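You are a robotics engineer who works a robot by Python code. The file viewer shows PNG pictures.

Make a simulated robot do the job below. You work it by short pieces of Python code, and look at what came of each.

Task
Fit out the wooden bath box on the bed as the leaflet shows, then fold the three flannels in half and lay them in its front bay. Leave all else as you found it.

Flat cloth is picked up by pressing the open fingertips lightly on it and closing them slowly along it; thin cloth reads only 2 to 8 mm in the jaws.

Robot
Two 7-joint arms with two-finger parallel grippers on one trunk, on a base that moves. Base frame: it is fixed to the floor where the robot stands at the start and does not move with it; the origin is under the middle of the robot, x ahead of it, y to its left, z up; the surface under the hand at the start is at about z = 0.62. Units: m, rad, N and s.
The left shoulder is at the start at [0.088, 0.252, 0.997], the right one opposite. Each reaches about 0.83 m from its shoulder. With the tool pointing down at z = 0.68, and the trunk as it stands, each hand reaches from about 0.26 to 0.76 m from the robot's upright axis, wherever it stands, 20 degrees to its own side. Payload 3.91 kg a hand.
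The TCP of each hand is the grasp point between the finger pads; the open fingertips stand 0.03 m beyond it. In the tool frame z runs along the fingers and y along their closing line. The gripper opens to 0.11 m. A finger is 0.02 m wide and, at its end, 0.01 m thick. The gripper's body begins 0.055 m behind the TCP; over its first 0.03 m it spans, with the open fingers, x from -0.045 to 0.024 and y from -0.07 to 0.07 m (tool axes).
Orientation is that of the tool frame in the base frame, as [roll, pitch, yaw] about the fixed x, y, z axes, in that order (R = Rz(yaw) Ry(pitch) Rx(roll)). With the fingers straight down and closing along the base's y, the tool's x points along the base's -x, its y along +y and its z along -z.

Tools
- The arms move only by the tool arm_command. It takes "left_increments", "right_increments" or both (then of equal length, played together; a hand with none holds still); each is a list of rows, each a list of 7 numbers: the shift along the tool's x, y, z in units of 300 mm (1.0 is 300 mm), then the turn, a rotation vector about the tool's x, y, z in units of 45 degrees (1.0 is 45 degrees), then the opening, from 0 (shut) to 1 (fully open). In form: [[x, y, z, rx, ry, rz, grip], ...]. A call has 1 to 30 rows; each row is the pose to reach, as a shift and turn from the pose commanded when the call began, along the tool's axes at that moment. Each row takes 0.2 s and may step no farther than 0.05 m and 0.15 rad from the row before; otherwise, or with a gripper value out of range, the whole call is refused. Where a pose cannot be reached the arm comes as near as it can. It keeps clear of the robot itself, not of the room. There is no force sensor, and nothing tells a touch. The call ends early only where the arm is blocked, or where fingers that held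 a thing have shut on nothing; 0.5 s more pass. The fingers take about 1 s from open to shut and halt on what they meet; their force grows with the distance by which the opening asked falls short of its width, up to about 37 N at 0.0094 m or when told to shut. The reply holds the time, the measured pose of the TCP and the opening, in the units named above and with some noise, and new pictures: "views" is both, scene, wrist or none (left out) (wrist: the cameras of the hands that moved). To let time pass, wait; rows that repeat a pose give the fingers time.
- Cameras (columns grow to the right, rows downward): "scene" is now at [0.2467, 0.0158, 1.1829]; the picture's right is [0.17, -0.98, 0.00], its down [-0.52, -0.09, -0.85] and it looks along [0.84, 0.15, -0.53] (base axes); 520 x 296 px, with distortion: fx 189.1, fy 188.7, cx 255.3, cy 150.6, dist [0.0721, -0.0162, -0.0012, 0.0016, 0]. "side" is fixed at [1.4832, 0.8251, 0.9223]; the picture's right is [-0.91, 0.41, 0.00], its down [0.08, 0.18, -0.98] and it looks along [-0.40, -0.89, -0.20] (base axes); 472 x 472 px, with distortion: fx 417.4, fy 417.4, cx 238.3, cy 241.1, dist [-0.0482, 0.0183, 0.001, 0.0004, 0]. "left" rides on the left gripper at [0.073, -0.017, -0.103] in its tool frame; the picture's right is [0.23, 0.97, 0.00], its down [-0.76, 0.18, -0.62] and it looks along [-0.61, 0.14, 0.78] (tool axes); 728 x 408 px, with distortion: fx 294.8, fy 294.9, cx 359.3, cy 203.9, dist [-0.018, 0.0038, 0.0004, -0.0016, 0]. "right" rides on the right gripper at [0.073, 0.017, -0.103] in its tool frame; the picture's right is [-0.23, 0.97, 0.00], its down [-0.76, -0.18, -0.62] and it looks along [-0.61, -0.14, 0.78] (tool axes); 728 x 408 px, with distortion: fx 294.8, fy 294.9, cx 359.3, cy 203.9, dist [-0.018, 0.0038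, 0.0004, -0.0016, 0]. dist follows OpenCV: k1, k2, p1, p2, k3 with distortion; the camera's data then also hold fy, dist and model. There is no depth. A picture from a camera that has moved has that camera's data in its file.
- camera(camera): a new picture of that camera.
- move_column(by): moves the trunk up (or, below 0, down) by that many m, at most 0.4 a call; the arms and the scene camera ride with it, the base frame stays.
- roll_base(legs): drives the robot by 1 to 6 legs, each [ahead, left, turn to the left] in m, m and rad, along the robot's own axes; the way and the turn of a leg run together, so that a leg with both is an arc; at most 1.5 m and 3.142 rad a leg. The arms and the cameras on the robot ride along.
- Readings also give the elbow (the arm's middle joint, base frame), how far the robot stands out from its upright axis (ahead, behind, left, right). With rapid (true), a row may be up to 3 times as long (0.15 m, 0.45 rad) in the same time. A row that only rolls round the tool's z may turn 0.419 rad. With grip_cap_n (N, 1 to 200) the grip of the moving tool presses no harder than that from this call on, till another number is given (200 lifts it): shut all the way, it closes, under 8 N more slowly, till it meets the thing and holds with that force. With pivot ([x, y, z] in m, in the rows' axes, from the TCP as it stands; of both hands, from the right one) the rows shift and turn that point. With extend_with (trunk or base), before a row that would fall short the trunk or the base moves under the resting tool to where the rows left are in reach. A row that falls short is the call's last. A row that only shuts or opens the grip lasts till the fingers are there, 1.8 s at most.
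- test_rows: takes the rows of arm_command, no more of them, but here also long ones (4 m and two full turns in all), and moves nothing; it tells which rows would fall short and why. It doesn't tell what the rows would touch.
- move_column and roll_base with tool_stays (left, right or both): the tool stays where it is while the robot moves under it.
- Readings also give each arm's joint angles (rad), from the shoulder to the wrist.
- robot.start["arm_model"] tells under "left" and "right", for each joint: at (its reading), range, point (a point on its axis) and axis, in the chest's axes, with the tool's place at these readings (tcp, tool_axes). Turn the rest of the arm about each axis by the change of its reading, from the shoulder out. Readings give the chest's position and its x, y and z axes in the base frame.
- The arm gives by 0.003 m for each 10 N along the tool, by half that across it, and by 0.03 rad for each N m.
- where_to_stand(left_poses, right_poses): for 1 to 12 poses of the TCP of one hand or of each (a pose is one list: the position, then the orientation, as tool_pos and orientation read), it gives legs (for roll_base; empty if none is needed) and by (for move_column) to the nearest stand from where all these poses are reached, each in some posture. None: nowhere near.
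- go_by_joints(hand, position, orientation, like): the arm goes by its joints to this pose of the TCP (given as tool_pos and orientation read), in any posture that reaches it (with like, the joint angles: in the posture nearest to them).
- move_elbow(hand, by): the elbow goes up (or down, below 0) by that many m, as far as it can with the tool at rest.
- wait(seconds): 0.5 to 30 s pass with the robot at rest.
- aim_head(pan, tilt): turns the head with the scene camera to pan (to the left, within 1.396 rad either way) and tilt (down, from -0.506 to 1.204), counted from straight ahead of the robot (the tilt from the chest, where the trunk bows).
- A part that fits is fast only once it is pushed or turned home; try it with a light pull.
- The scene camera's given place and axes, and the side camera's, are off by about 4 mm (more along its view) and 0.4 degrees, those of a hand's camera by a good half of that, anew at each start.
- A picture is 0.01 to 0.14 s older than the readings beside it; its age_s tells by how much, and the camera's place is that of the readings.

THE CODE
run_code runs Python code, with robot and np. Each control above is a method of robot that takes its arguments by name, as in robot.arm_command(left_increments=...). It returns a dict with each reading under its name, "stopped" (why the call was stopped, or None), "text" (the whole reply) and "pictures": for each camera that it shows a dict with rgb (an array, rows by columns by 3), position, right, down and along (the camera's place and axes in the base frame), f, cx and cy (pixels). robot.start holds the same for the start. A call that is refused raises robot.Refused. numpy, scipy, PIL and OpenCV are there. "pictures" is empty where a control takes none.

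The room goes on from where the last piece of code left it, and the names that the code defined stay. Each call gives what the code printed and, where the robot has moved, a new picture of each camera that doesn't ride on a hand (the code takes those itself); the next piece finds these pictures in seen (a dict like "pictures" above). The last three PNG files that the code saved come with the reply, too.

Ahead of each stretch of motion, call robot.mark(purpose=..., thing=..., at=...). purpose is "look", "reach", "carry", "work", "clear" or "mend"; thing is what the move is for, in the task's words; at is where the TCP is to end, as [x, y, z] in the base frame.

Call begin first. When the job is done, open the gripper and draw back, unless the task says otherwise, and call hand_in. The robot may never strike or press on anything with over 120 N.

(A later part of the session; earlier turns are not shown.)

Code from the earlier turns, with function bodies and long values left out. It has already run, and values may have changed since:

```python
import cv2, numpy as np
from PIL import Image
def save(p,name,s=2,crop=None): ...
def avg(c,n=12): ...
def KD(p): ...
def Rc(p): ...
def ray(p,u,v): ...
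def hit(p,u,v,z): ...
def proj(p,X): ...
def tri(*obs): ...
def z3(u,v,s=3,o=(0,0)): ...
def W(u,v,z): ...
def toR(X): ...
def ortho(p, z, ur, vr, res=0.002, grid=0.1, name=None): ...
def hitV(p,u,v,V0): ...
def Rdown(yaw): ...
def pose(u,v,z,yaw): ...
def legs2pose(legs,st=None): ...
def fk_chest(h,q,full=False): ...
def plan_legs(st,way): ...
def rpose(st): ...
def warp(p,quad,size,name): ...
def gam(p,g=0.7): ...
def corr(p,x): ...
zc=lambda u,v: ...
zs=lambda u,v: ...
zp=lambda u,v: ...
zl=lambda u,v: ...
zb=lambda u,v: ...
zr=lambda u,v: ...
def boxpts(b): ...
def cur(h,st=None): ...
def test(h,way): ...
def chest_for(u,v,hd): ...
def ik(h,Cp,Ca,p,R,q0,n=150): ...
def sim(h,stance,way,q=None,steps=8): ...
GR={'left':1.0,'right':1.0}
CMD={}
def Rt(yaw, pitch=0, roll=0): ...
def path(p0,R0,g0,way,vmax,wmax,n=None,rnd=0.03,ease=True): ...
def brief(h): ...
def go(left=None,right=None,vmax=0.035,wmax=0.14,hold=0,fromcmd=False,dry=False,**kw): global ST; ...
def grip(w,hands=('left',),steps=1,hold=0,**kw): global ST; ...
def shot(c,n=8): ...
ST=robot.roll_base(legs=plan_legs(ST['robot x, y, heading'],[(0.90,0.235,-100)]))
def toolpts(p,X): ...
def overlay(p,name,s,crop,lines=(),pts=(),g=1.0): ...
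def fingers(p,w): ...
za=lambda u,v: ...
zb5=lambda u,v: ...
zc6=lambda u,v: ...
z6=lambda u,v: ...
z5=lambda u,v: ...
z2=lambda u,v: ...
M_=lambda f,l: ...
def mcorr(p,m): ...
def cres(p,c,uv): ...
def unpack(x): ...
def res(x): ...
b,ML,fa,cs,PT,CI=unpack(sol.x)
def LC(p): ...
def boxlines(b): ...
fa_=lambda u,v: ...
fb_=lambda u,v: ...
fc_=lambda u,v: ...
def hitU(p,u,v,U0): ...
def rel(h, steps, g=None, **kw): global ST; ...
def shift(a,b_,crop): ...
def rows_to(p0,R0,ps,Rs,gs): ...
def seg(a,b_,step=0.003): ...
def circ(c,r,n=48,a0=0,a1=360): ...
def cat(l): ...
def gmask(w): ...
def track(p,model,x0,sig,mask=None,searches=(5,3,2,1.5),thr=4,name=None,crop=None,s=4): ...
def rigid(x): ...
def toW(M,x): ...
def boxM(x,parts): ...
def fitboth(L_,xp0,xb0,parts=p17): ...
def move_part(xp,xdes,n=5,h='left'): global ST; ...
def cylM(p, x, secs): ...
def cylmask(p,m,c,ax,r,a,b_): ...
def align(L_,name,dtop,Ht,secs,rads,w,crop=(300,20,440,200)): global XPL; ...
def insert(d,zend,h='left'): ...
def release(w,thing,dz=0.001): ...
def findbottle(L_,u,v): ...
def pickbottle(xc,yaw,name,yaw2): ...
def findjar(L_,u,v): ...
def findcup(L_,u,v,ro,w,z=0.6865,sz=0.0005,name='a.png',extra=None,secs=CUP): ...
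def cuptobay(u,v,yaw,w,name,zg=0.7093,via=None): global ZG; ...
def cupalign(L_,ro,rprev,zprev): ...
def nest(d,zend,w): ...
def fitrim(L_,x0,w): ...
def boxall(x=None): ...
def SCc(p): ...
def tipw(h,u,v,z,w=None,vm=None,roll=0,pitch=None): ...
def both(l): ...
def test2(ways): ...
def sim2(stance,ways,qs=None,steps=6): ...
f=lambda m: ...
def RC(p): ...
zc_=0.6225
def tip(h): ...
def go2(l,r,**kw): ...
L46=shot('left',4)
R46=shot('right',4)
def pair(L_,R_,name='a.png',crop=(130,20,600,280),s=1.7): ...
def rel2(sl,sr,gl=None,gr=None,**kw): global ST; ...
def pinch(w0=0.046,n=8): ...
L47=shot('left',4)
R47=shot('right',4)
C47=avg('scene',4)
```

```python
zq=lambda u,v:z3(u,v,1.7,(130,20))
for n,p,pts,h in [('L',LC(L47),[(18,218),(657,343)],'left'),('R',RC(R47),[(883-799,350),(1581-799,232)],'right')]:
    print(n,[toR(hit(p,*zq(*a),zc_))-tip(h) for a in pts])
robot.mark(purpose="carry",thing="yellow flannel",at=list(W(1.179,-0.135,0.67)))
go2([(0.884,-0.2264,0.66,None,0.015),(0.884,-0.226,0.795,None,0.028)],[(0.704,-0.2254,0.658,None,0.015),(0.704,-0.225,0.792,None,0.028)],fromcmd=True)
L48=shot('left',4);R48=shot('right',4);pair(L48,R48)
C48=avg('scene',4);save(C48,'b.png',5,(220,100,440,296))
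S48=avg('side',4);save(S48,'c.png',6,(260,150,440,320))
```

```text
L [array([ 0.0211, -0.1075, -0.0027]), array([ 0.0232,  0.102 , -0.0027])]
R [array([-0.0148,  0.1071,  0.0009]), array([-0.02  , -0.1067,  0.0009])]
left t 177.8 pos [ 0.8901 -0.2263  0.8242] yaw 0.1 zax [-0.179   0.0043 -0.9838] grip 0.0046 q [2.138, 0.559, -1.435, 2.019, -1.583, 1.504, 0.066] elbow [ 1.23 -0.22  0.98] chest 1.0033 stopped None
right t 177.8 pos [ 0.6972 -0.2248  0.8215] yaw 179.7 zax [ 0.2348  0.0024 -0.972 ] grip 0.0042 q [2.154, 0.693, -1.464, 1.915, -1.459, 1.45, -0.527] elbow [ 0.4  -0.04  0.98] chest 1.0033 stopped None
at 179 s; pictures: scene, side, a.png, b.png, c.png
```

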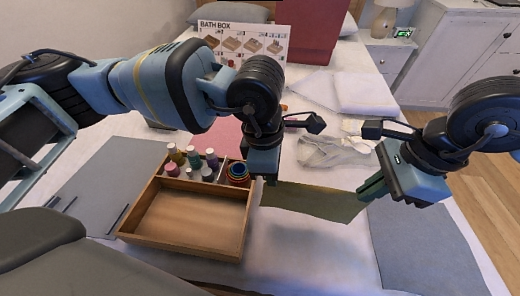

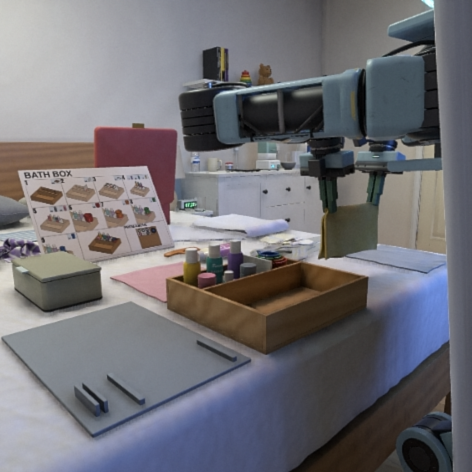

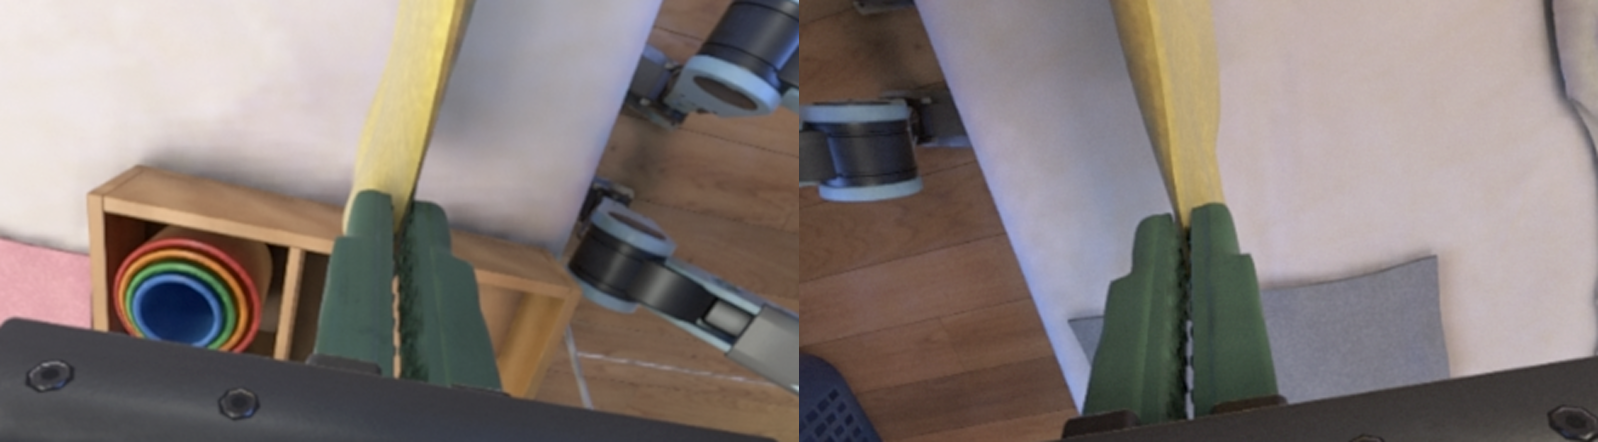

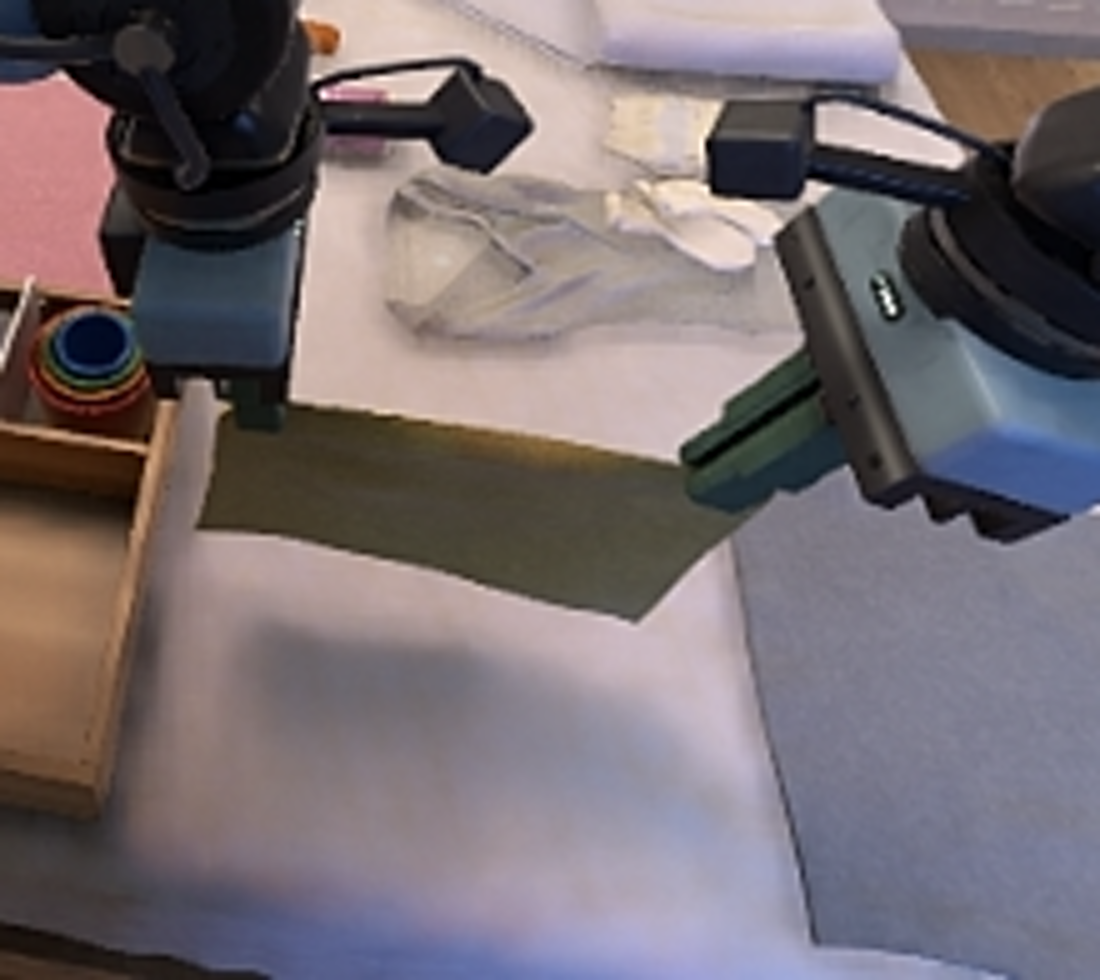

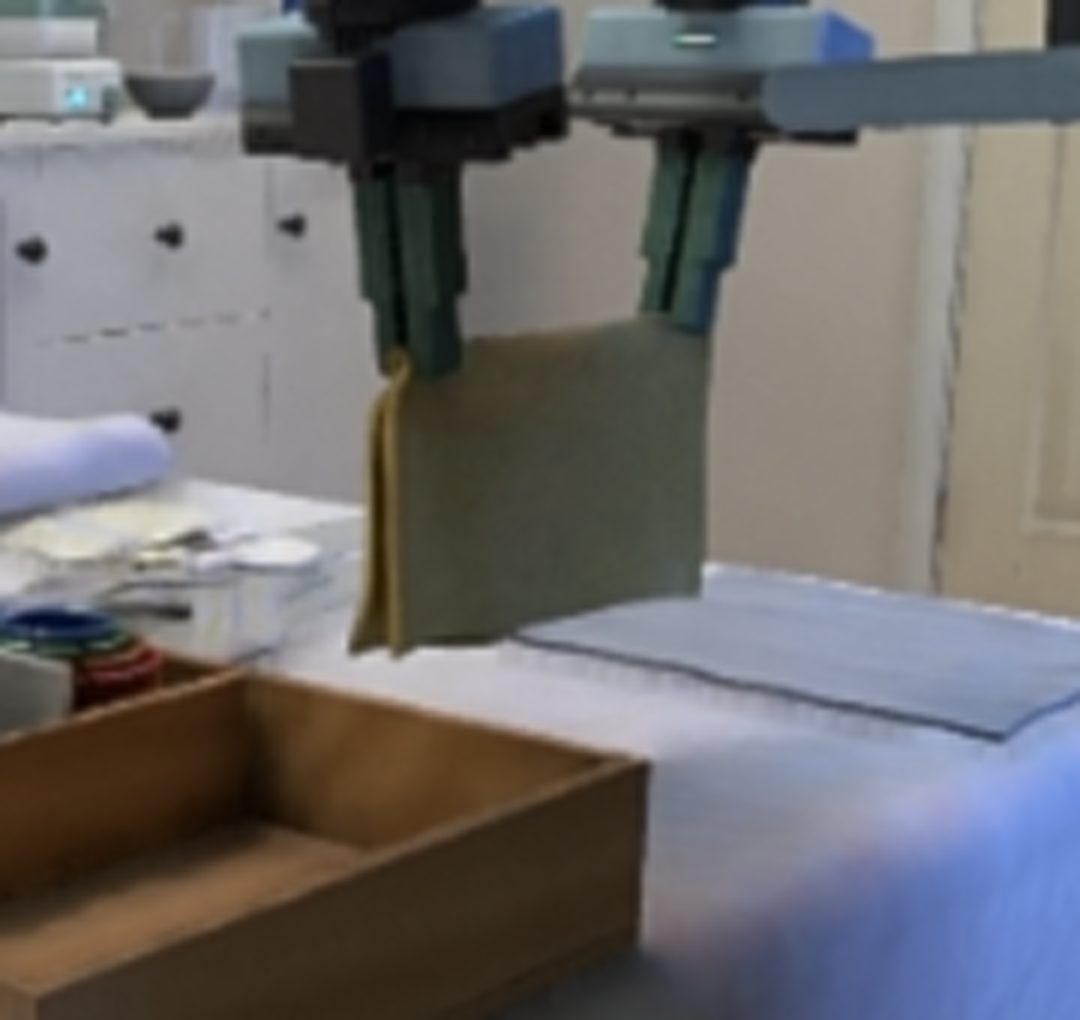

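```python
def SS(p):
    q=dict(p)
    for k in('position','right','down','along'):q[k]=cs['S'][k]
    return q
zz=lambda u,v:z3(u,v,6,(260,150))
for a in [(350,652),(400,657),(398,350)]:print(hitU(SS(S48),*zz(*a),0.905))
print('fingertip',hitU(SS(S48),*zz(415,378),0.893),tip('left'),' right corner',hitU(SS(S48),*zz(700,597),0.686))
print(hitV(SCc(C48),*z3(198,528,5,(220,100)),-0.22),hitV(SCc(C48),*z3(638,622,5,(220,100)),-0.22))
```

```text
[ 0.905  -0.2427  0.6872]
[ 0.905  -0.2199  0.6893]
[ 0.905  -0.2256  0.8042]
fingertip [ 0.893  -0.226   0.7926] [ 0.8847 -0.2262  0.7947]  right corner [ 0.686  -0.2174  0.6775]
[ 0.9117 -0.22    0.6848] [ 0.6883 -0.22    0.6673]
at 179 s; pictures: none, as the robot has not moved
```

```python
def go3(l,ul,ur,dzr=0.0,dvr=0.001,**kw):
    # l: (du, v, z, w, vm) for the pair; ul, ur: tip u of the hands
    go2([(ul+a[0],a[1],a[2],*a[3:]) for a in l],[(ur+a[0],a[1]+dvr,a[2]+dzr,*a[3:]) for a in l],**kw)
go3([(-0.275,-0.222,0.825,None,0.02),(-0.02,-0.22,0.828,None,0.033),(0,-0.224,0.80,None,0.018),(0,-0.236,0.765,None,0.016),(0,-0.242,0.745,None,0.012)],1.174,0.994,dzr=0.002,fromcmd=True)
L49=shot('left',4);R49=shot('right',4);pair(L49,R49,crop=(130,0,600,280))
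C49=avg('scene',4);save(C49,'b.png',6,(90,110,300,280))
S49=avg('side',4);save(S49,'c.png',6,(150,190,380,360))
```

```text
left t 184.9 pos [ 1.1795 -0.2417  0.7734] yaw 0.0 zax [-0.1721  0.0015 -0.9851] grip 0.0046 q [1.918, 1.41, -1.37, 2.159, -1.545, 1.395, -0.658] elbow [ 1.44 -0.03  0.97] chest 1.0042 stopped None
right t 184.9 pos [ 0.9872 -0.2418  0.7771] yaw 179.9 zax [ 0.229   0.0034 -0.9734] grip 0.0042 q [2.128, -0.127, -1.58, 1.379, -1.583, 1.335, -0.248] elbow [ 0.65 -0.14  0.97] chest 1.0042 stopped None
at 186 s; pictures: scene, side, a.png, b.png, c.png
```

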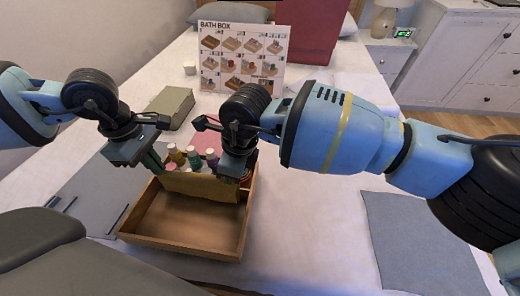

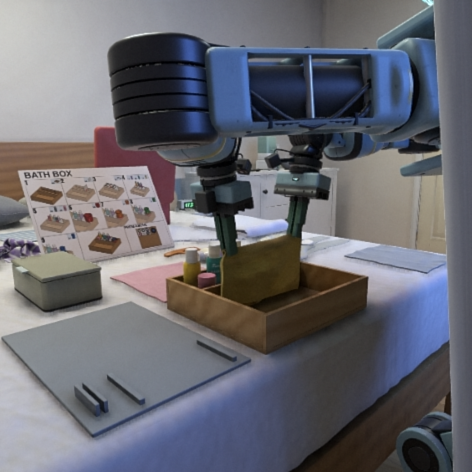

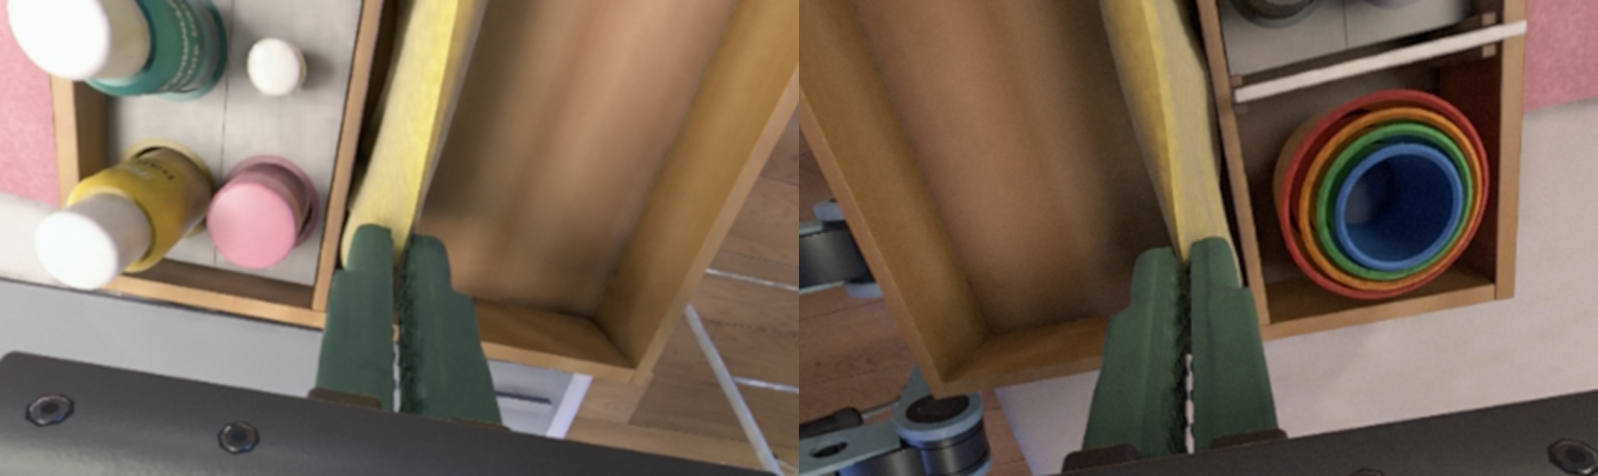

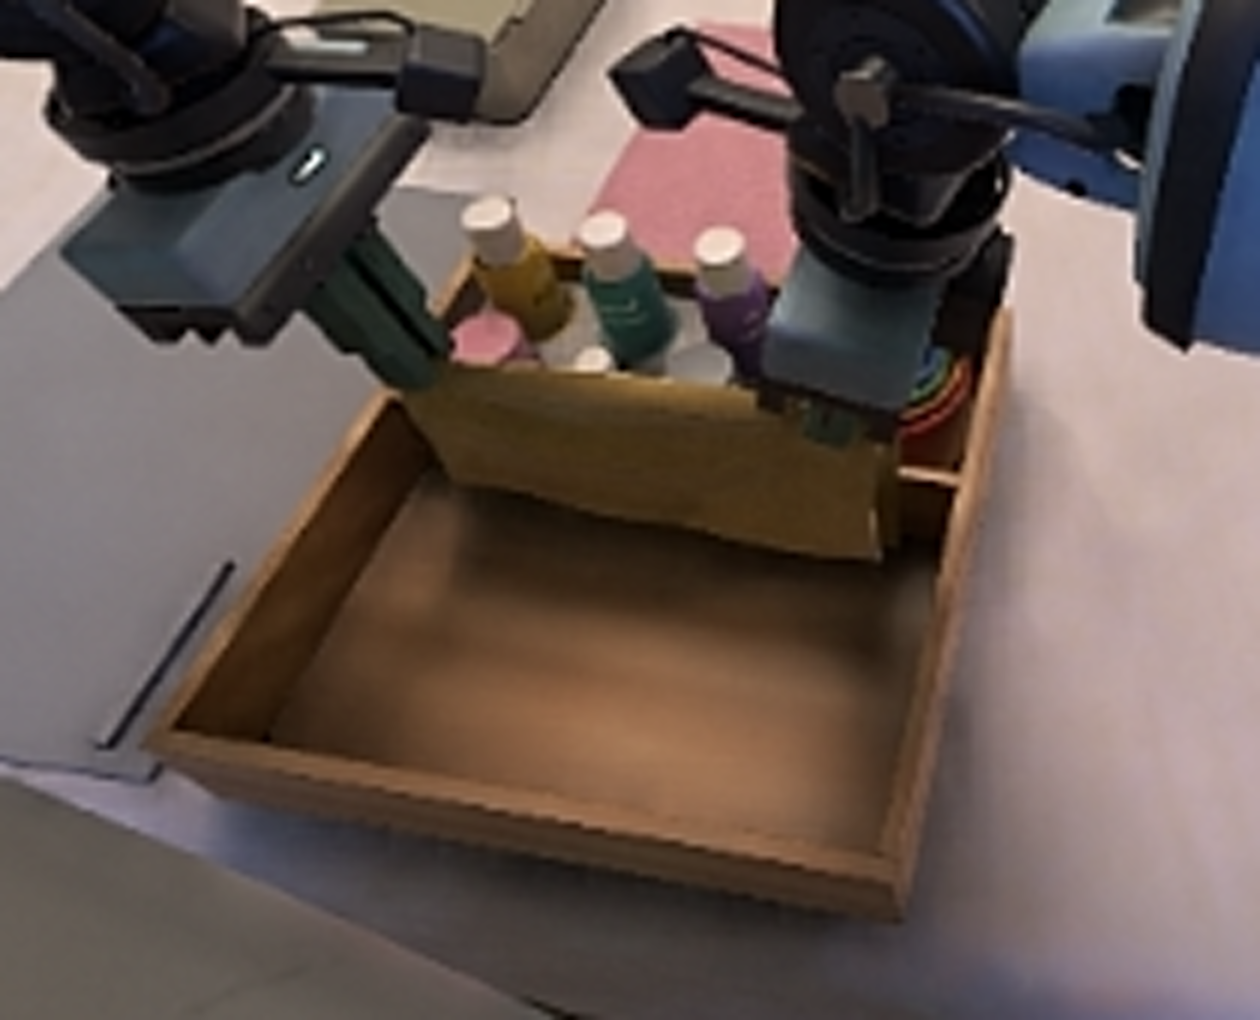

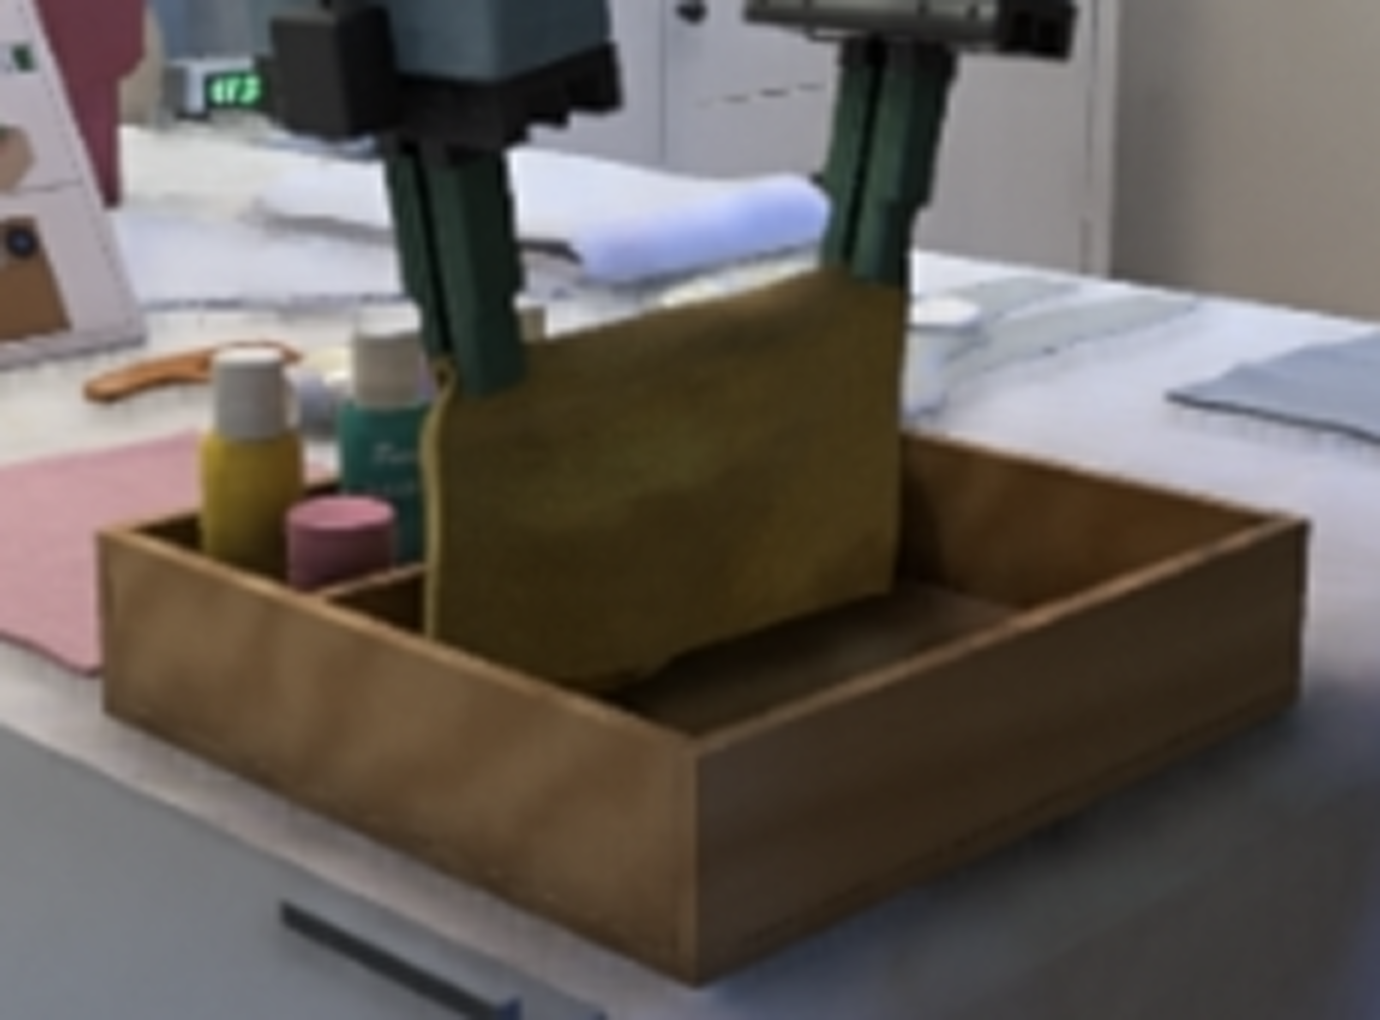

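```python
print(rpose(ST)); brief('left'); brief('right')
print(tip('left'), tip('right'))
```

```text
(0.902, 0.234, -99.8)
left t 184.9 pos [ 1.1795 -0.2417  0.7734] yaw 0.0 zax [-0.1721  0.0015 -0.9851] grip 0.0046 q [1.918, 1.41, -1.37, 2.159, -1.545, 1.395, -0.658] elbow [ 1.44 -0.03  0.97] chest 1.0042 stopped None
right t 184.9 pos [ 0.9872 -0.2418  0.7771] yaw 179.9 zax [ 0.229   0.0034 -0.9734] grip 0.0042 q [2.128, -0.127, -1.58, 1.379, -1.583, 1.335, -0.248] elbow [ 0.65 -0.14  0.97] chest 1.0042 stopped None
[ 1.1744 -0.2416  0.7438] [ 0.994  -0.2417  0.7479]
at 186 s; pictures: none, as the robot has not moved
```

```python
S=shot('scene');D=shot('side');L=shot('left');R=shot('right')
save(S,'a.png',2.5); save(D,'b.png',2); pair(L,R,'c.png',crop=(0,0,728,408),s=1.2)
```

```text
at 189 s; pictures: a.png, b.png, c.png
```

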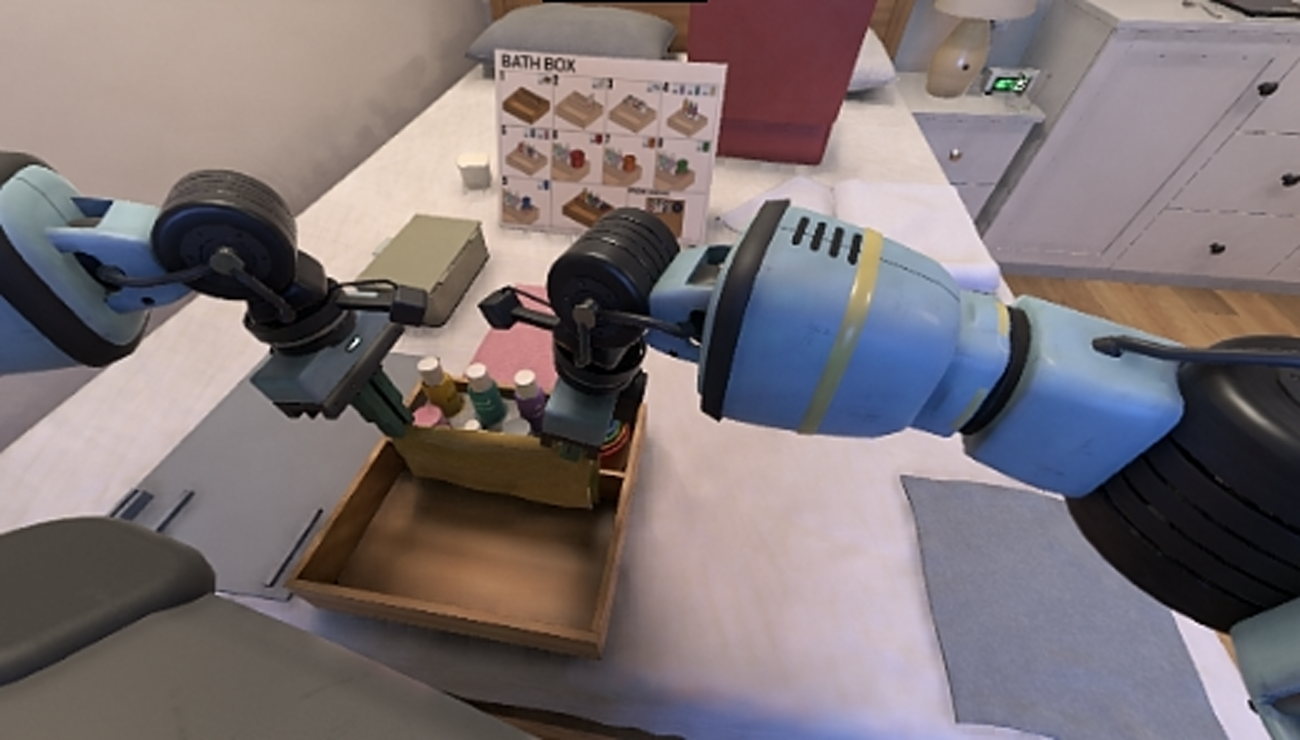

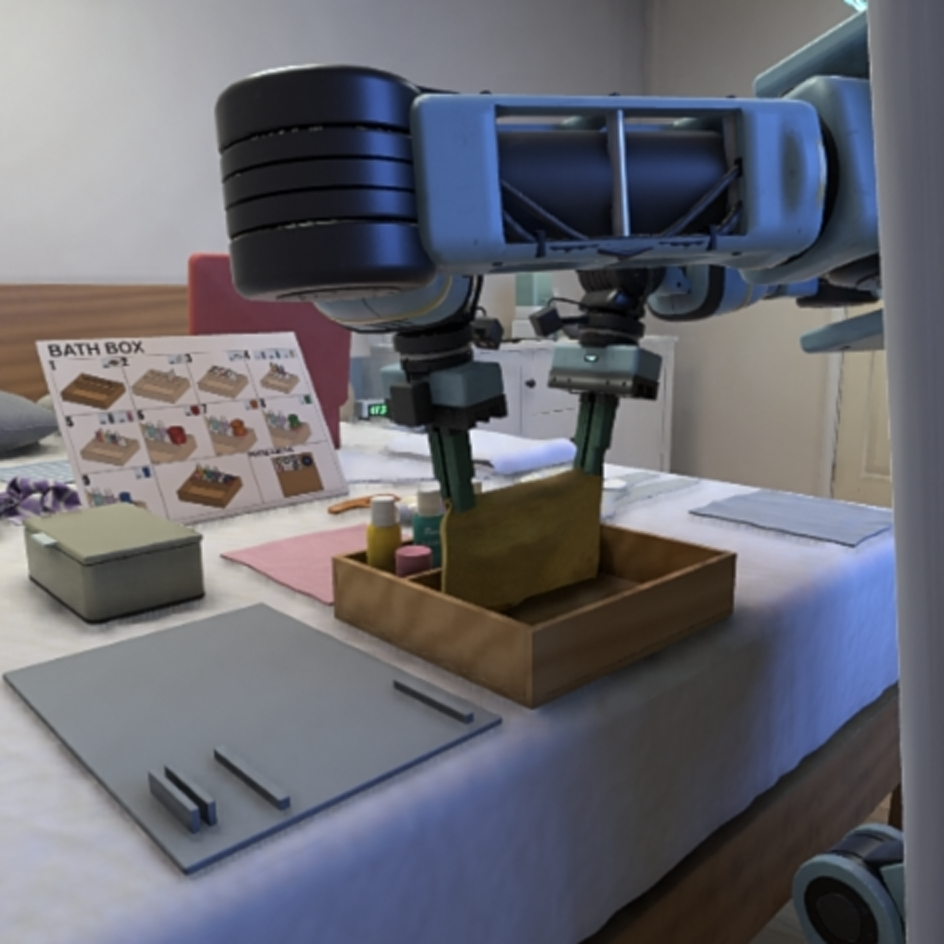

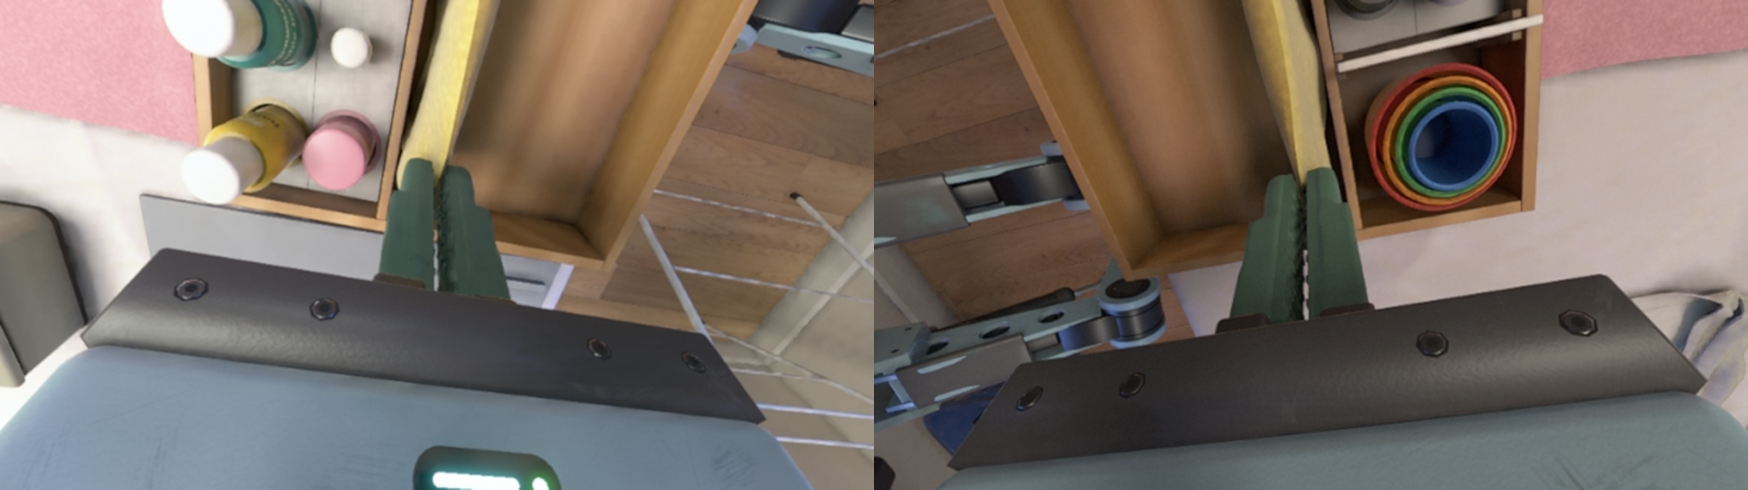

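```python
robot.mark(purpose='carry',thing='yellow flannel',at=list(W(1.179,-0.132,0.67)))
xs=[(0.015,0.106),(0.035,0.094),(0.06,0.073),(0.085,0.048),(0.103,0.025),(0.111,0.012)]
go3([(0,-0.243+x,0.628+h,None,0.015) for x,h in xs],1.174,0.994,dzr=0.0,fromcmd=True)
print(tip('left'),tip('right'))
S=shot('scene');D=shot('side');L=shot('left');R=shot('right')
save(S,'a.png',4,crop=(90,110,300,280)); pair(L,R,'c.png',crop=(0,0,728,408),s=1.2)
```

```text
left t 192.0 pos [ 1.1796 -0.1314  0.6689] yaw -0.1 zax [-0.1751  0.0018 -0.9846] grip 0.0045 q [1.628, 1.559, -1.553, 2.423, -1.925, 1.065, -0.487] elbow [1.46 0.02 0.97] chest 1.0031 stopped None
right t 192.0 pos [ 0.9877 -0.1312  0.6707] yaw 180.0 zax [ 0.2299  0.0016 -0.9732] grip 0.0042 q [1.983, -0.091, -1.792, 1.712, -1.841, 1.175, 0.105] elbow [ 0.64 -0.13  0.91] chest 1.0031 stopped None
[ 1.1743 -0.1313  0.6394] [ 0.9946 -0.1312  0.6415]
at 193 s; pictures: scene, side, a.png, c.png
```

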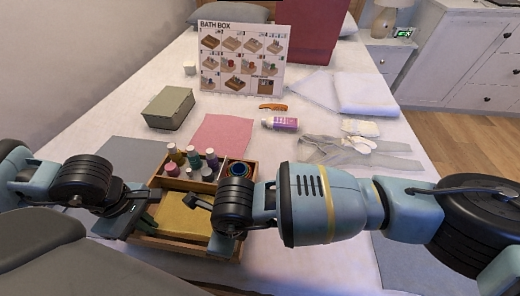

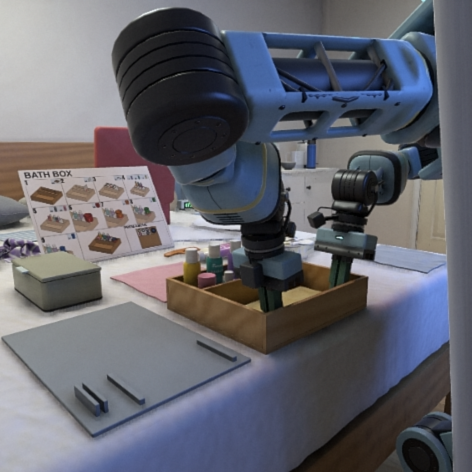

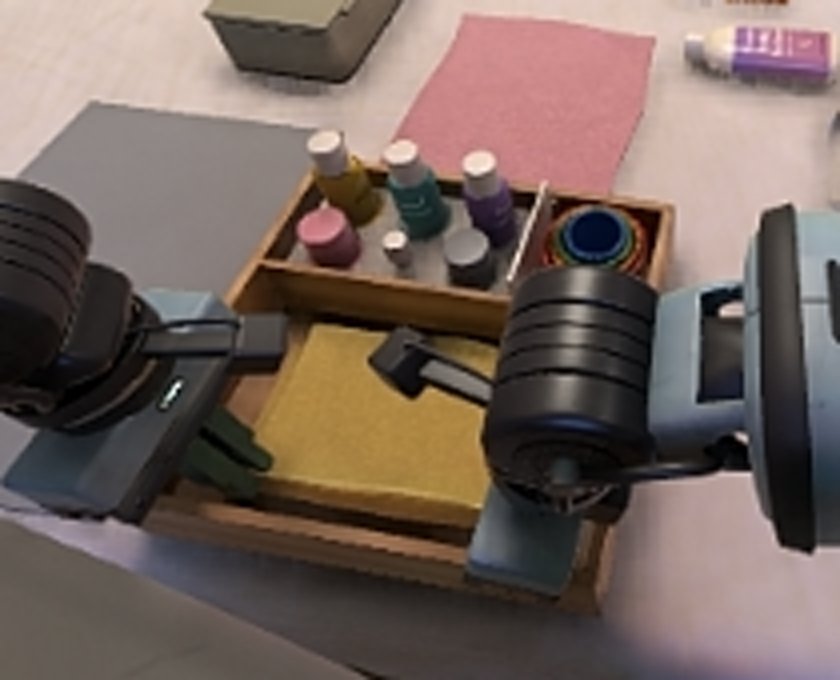

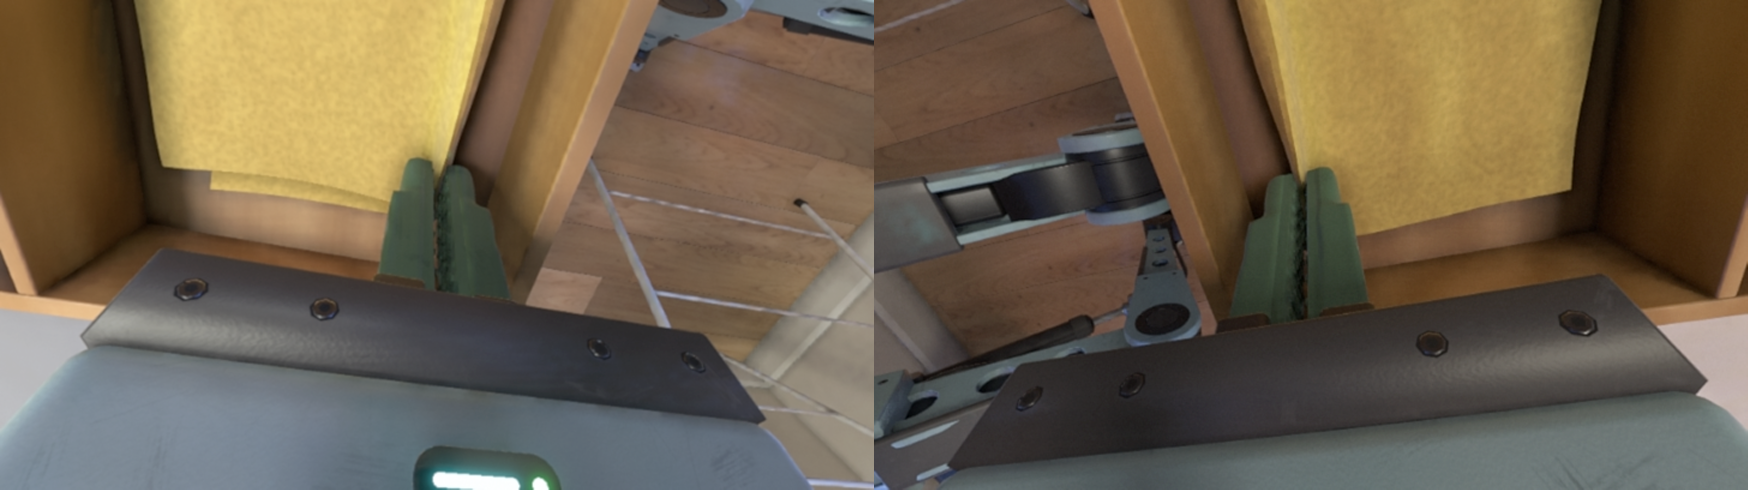

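```python
for n,(u,v),z in (('upper L',(161,166),0.631),('lower L',(211,189),0.628),('floor corner L',(152,224),0.626)):
    print(n,hit(LC(L),*z3(u,v,1.2,(0,0)),z))
for n,(u,v),z in (('upper R',(1571-874,190),0.631),('floor corner R',(1600-874,229),0.626)):
    print(n,hit(RC(R),*z3(u,v,1.2,(0,0)),z))
save(gam(L,0.8),'a.png',3.5,crop=(80,0,440,220)); save(gam(R,0.7),'b.png',3.5,crop=(290,0,650,220))
```

```text
upper L [1.2086 0.1495 0.631 ]
lower L [1.2101 0.1693 0.628 ]
floor corner L [1.2427 0.1497 0.626 ]
upper R [0.9956 0.0822 0.631 ]
floor corner R [0.9784 0.0581 0.626 ]
at 193 s; pictures: a.png, b.png
```

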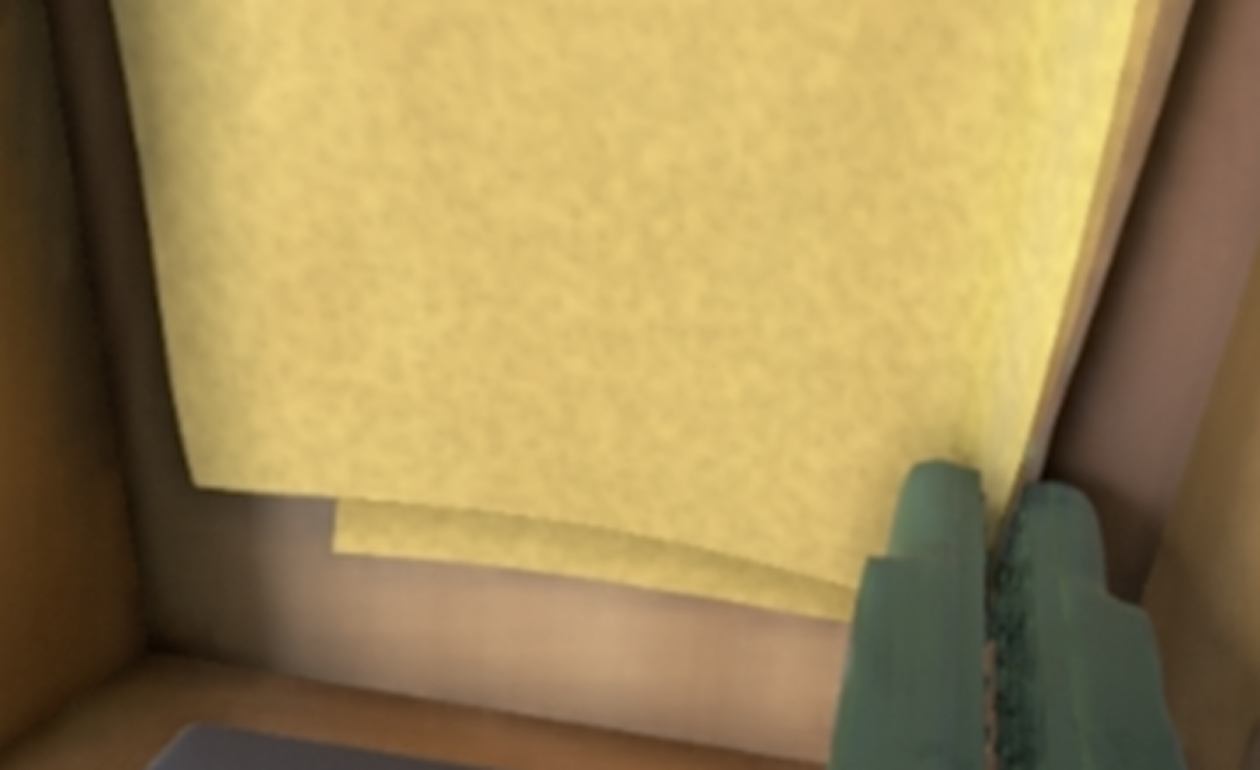

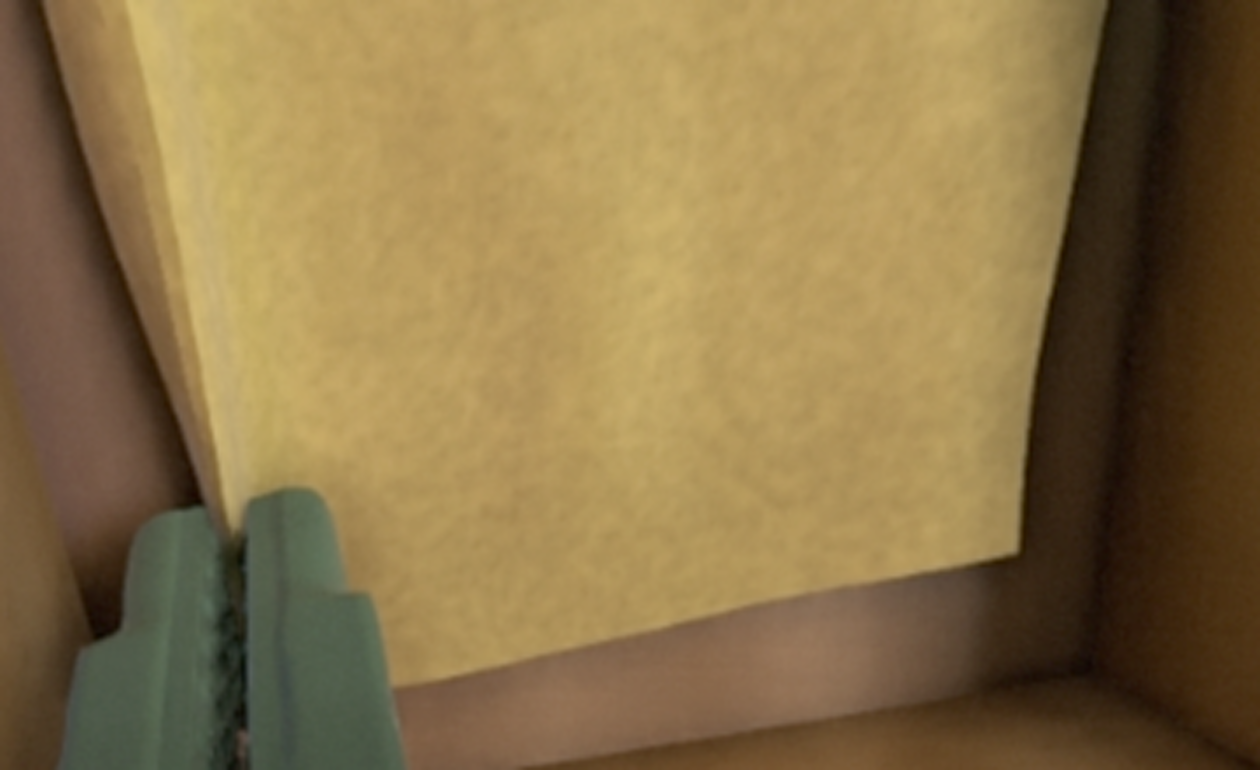

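```python
for n,(u,v),z in (('upper L',(193,485),0.631),('lower L',(334,552),0.628),('floor corner L',(152,652),0.626)):
    print(n,toR(hit(LC(L),*z3(u,v,3.5,(80,0)),z)))
for n,(u,v),z in (('upper R',(1019,553),0.631),('floor corner R',(1092,672),0.626)):
    print(n,toR(hit(RC(R),*z3(u,v,3.5,(290,0)),z)))
# front wall inner top edge
for (u,v) in ((640,10),(575,150),(535,250)):
    print('wall top L',toR(hit(LC(L),*z3(u,v,1.2),0.682)))
for (u,v) in ((1118-874,10),(1170-874,160),(1215-874,290)):
    print('wall top R',toR(hit(RC(R),*z3(u,v,1.2),0.682)))
save(gam(L,0.8),'a.png',4,crop=(300,60,560,270)); save(gam(R,0.7),'b.png',4,crop=(180,60,440,280))
```

```text
upper L [ 1.1927 -0.2451  0.631 ]
lower L [ 1.2006 -0.2275  0.628 ]
floor corner L [ 1.2252 -0.258   0.626 ]
upper R [ 0.9698 -0.241   0.631 ]
floor corner R [ 0.9453 -0.2567  0.626 ]
wall top L [ 1.1058 -0.097   0.682 ]
wall top L [ 1.1414 -0.0989  0.682 ]
wall top L [ 1.1753 -0.0984  0.682 ]
wall top R [ 1.0605 -0.1026  0.682 ]
wall top R [ 1.0238 -0.1012  0.682 ]
wall top R [ 0.9799 -0.0994  0.682 ]
at 193 s; pictures: a.png, b.png
```

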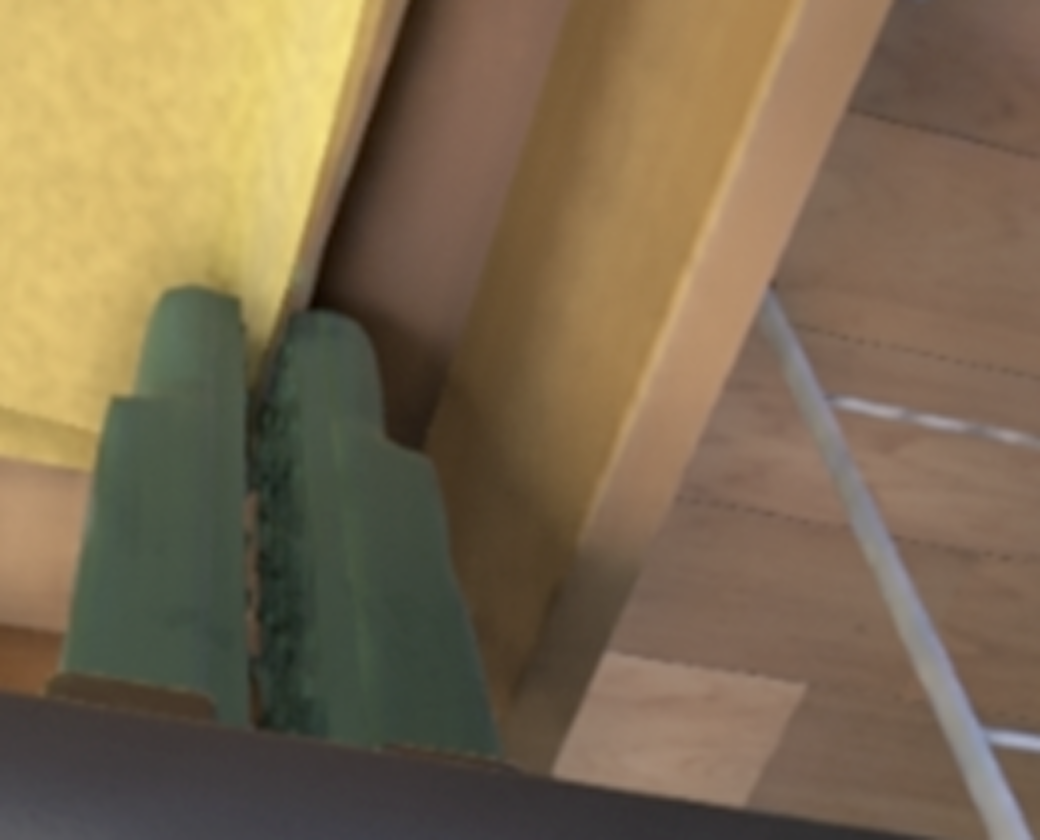

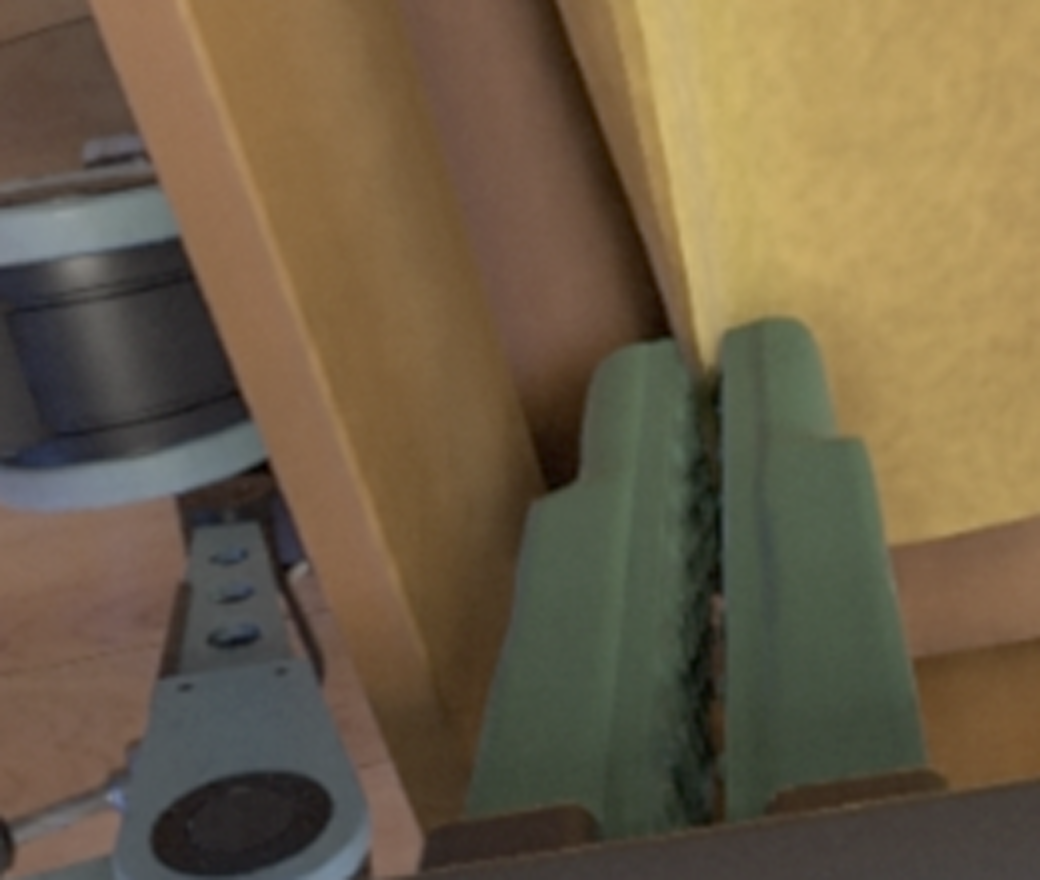

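```python
for h in('left','right'):
    print(h,toR(tipw(h,1,0,0.6,None,None,8)[1][:,2]))
sg=1 if toR(tipw('left',1,0,0.6,None,None,8)[1][:,2])[1]>0 else -1
rl=8*sg
go(left=[tipw('left',1.174,-0.129,0.636,None,0.01,rl*0.4),tipw('left',1.174,-0.1235,0.635,None,0.01,rl)],
   right=[tipw('right',0.994,-0.129,0.635,None,0.01,rl*0.4),tipw('right',0.994,-0.1235,0.6335,None,0.01,rl)],wmax=0.05,fromcmd=True)
print(tip('left'),tip('right'))
for h in('left','right'):print(toR(cur(h)[0]-CMD[h][0]))
L=shot('left');R=shot('right');pair(L,R,'c.png',crop=(0,0,728,408),s=1.2)
```

```text
left [-0.1736 -0.1371 -0.9752]
right [ 0.225  -0.1356 -0.9649]
left t 196.4 pos [ 1.1791 -0.1278  0.6652] yaw 1.4 zax [-0.1748  0.1369 -0.975 ] grip 0.0045 q [1.634, 1.511, -1.534, 2.349, -1.759, 1.141, -0.555] elbow [1.45 0.   0.96] chest 1.0031 stopped None
right t 196.4 pos [ 0.988  -0.1282  0.6652] yaw 178.1 zax [ 0.2302  0.1336 -0.9639] grip 0.0042 q [1.941, -0.089, -1.761, 1.63, -1.705, 1.192, -0.003] elbow [ 0.64 -0.13  0.9 ] chest 1.0031 stopped None
[ 1.1738 -0.1237  0.6359] [ 0.9949 -0.1242  0.6363]
[-0.0001 -0.0002  0.0009]
[ 0.0007 -0.0006  0.0028]
at 196 s; pictures: scene, side, c.png
```

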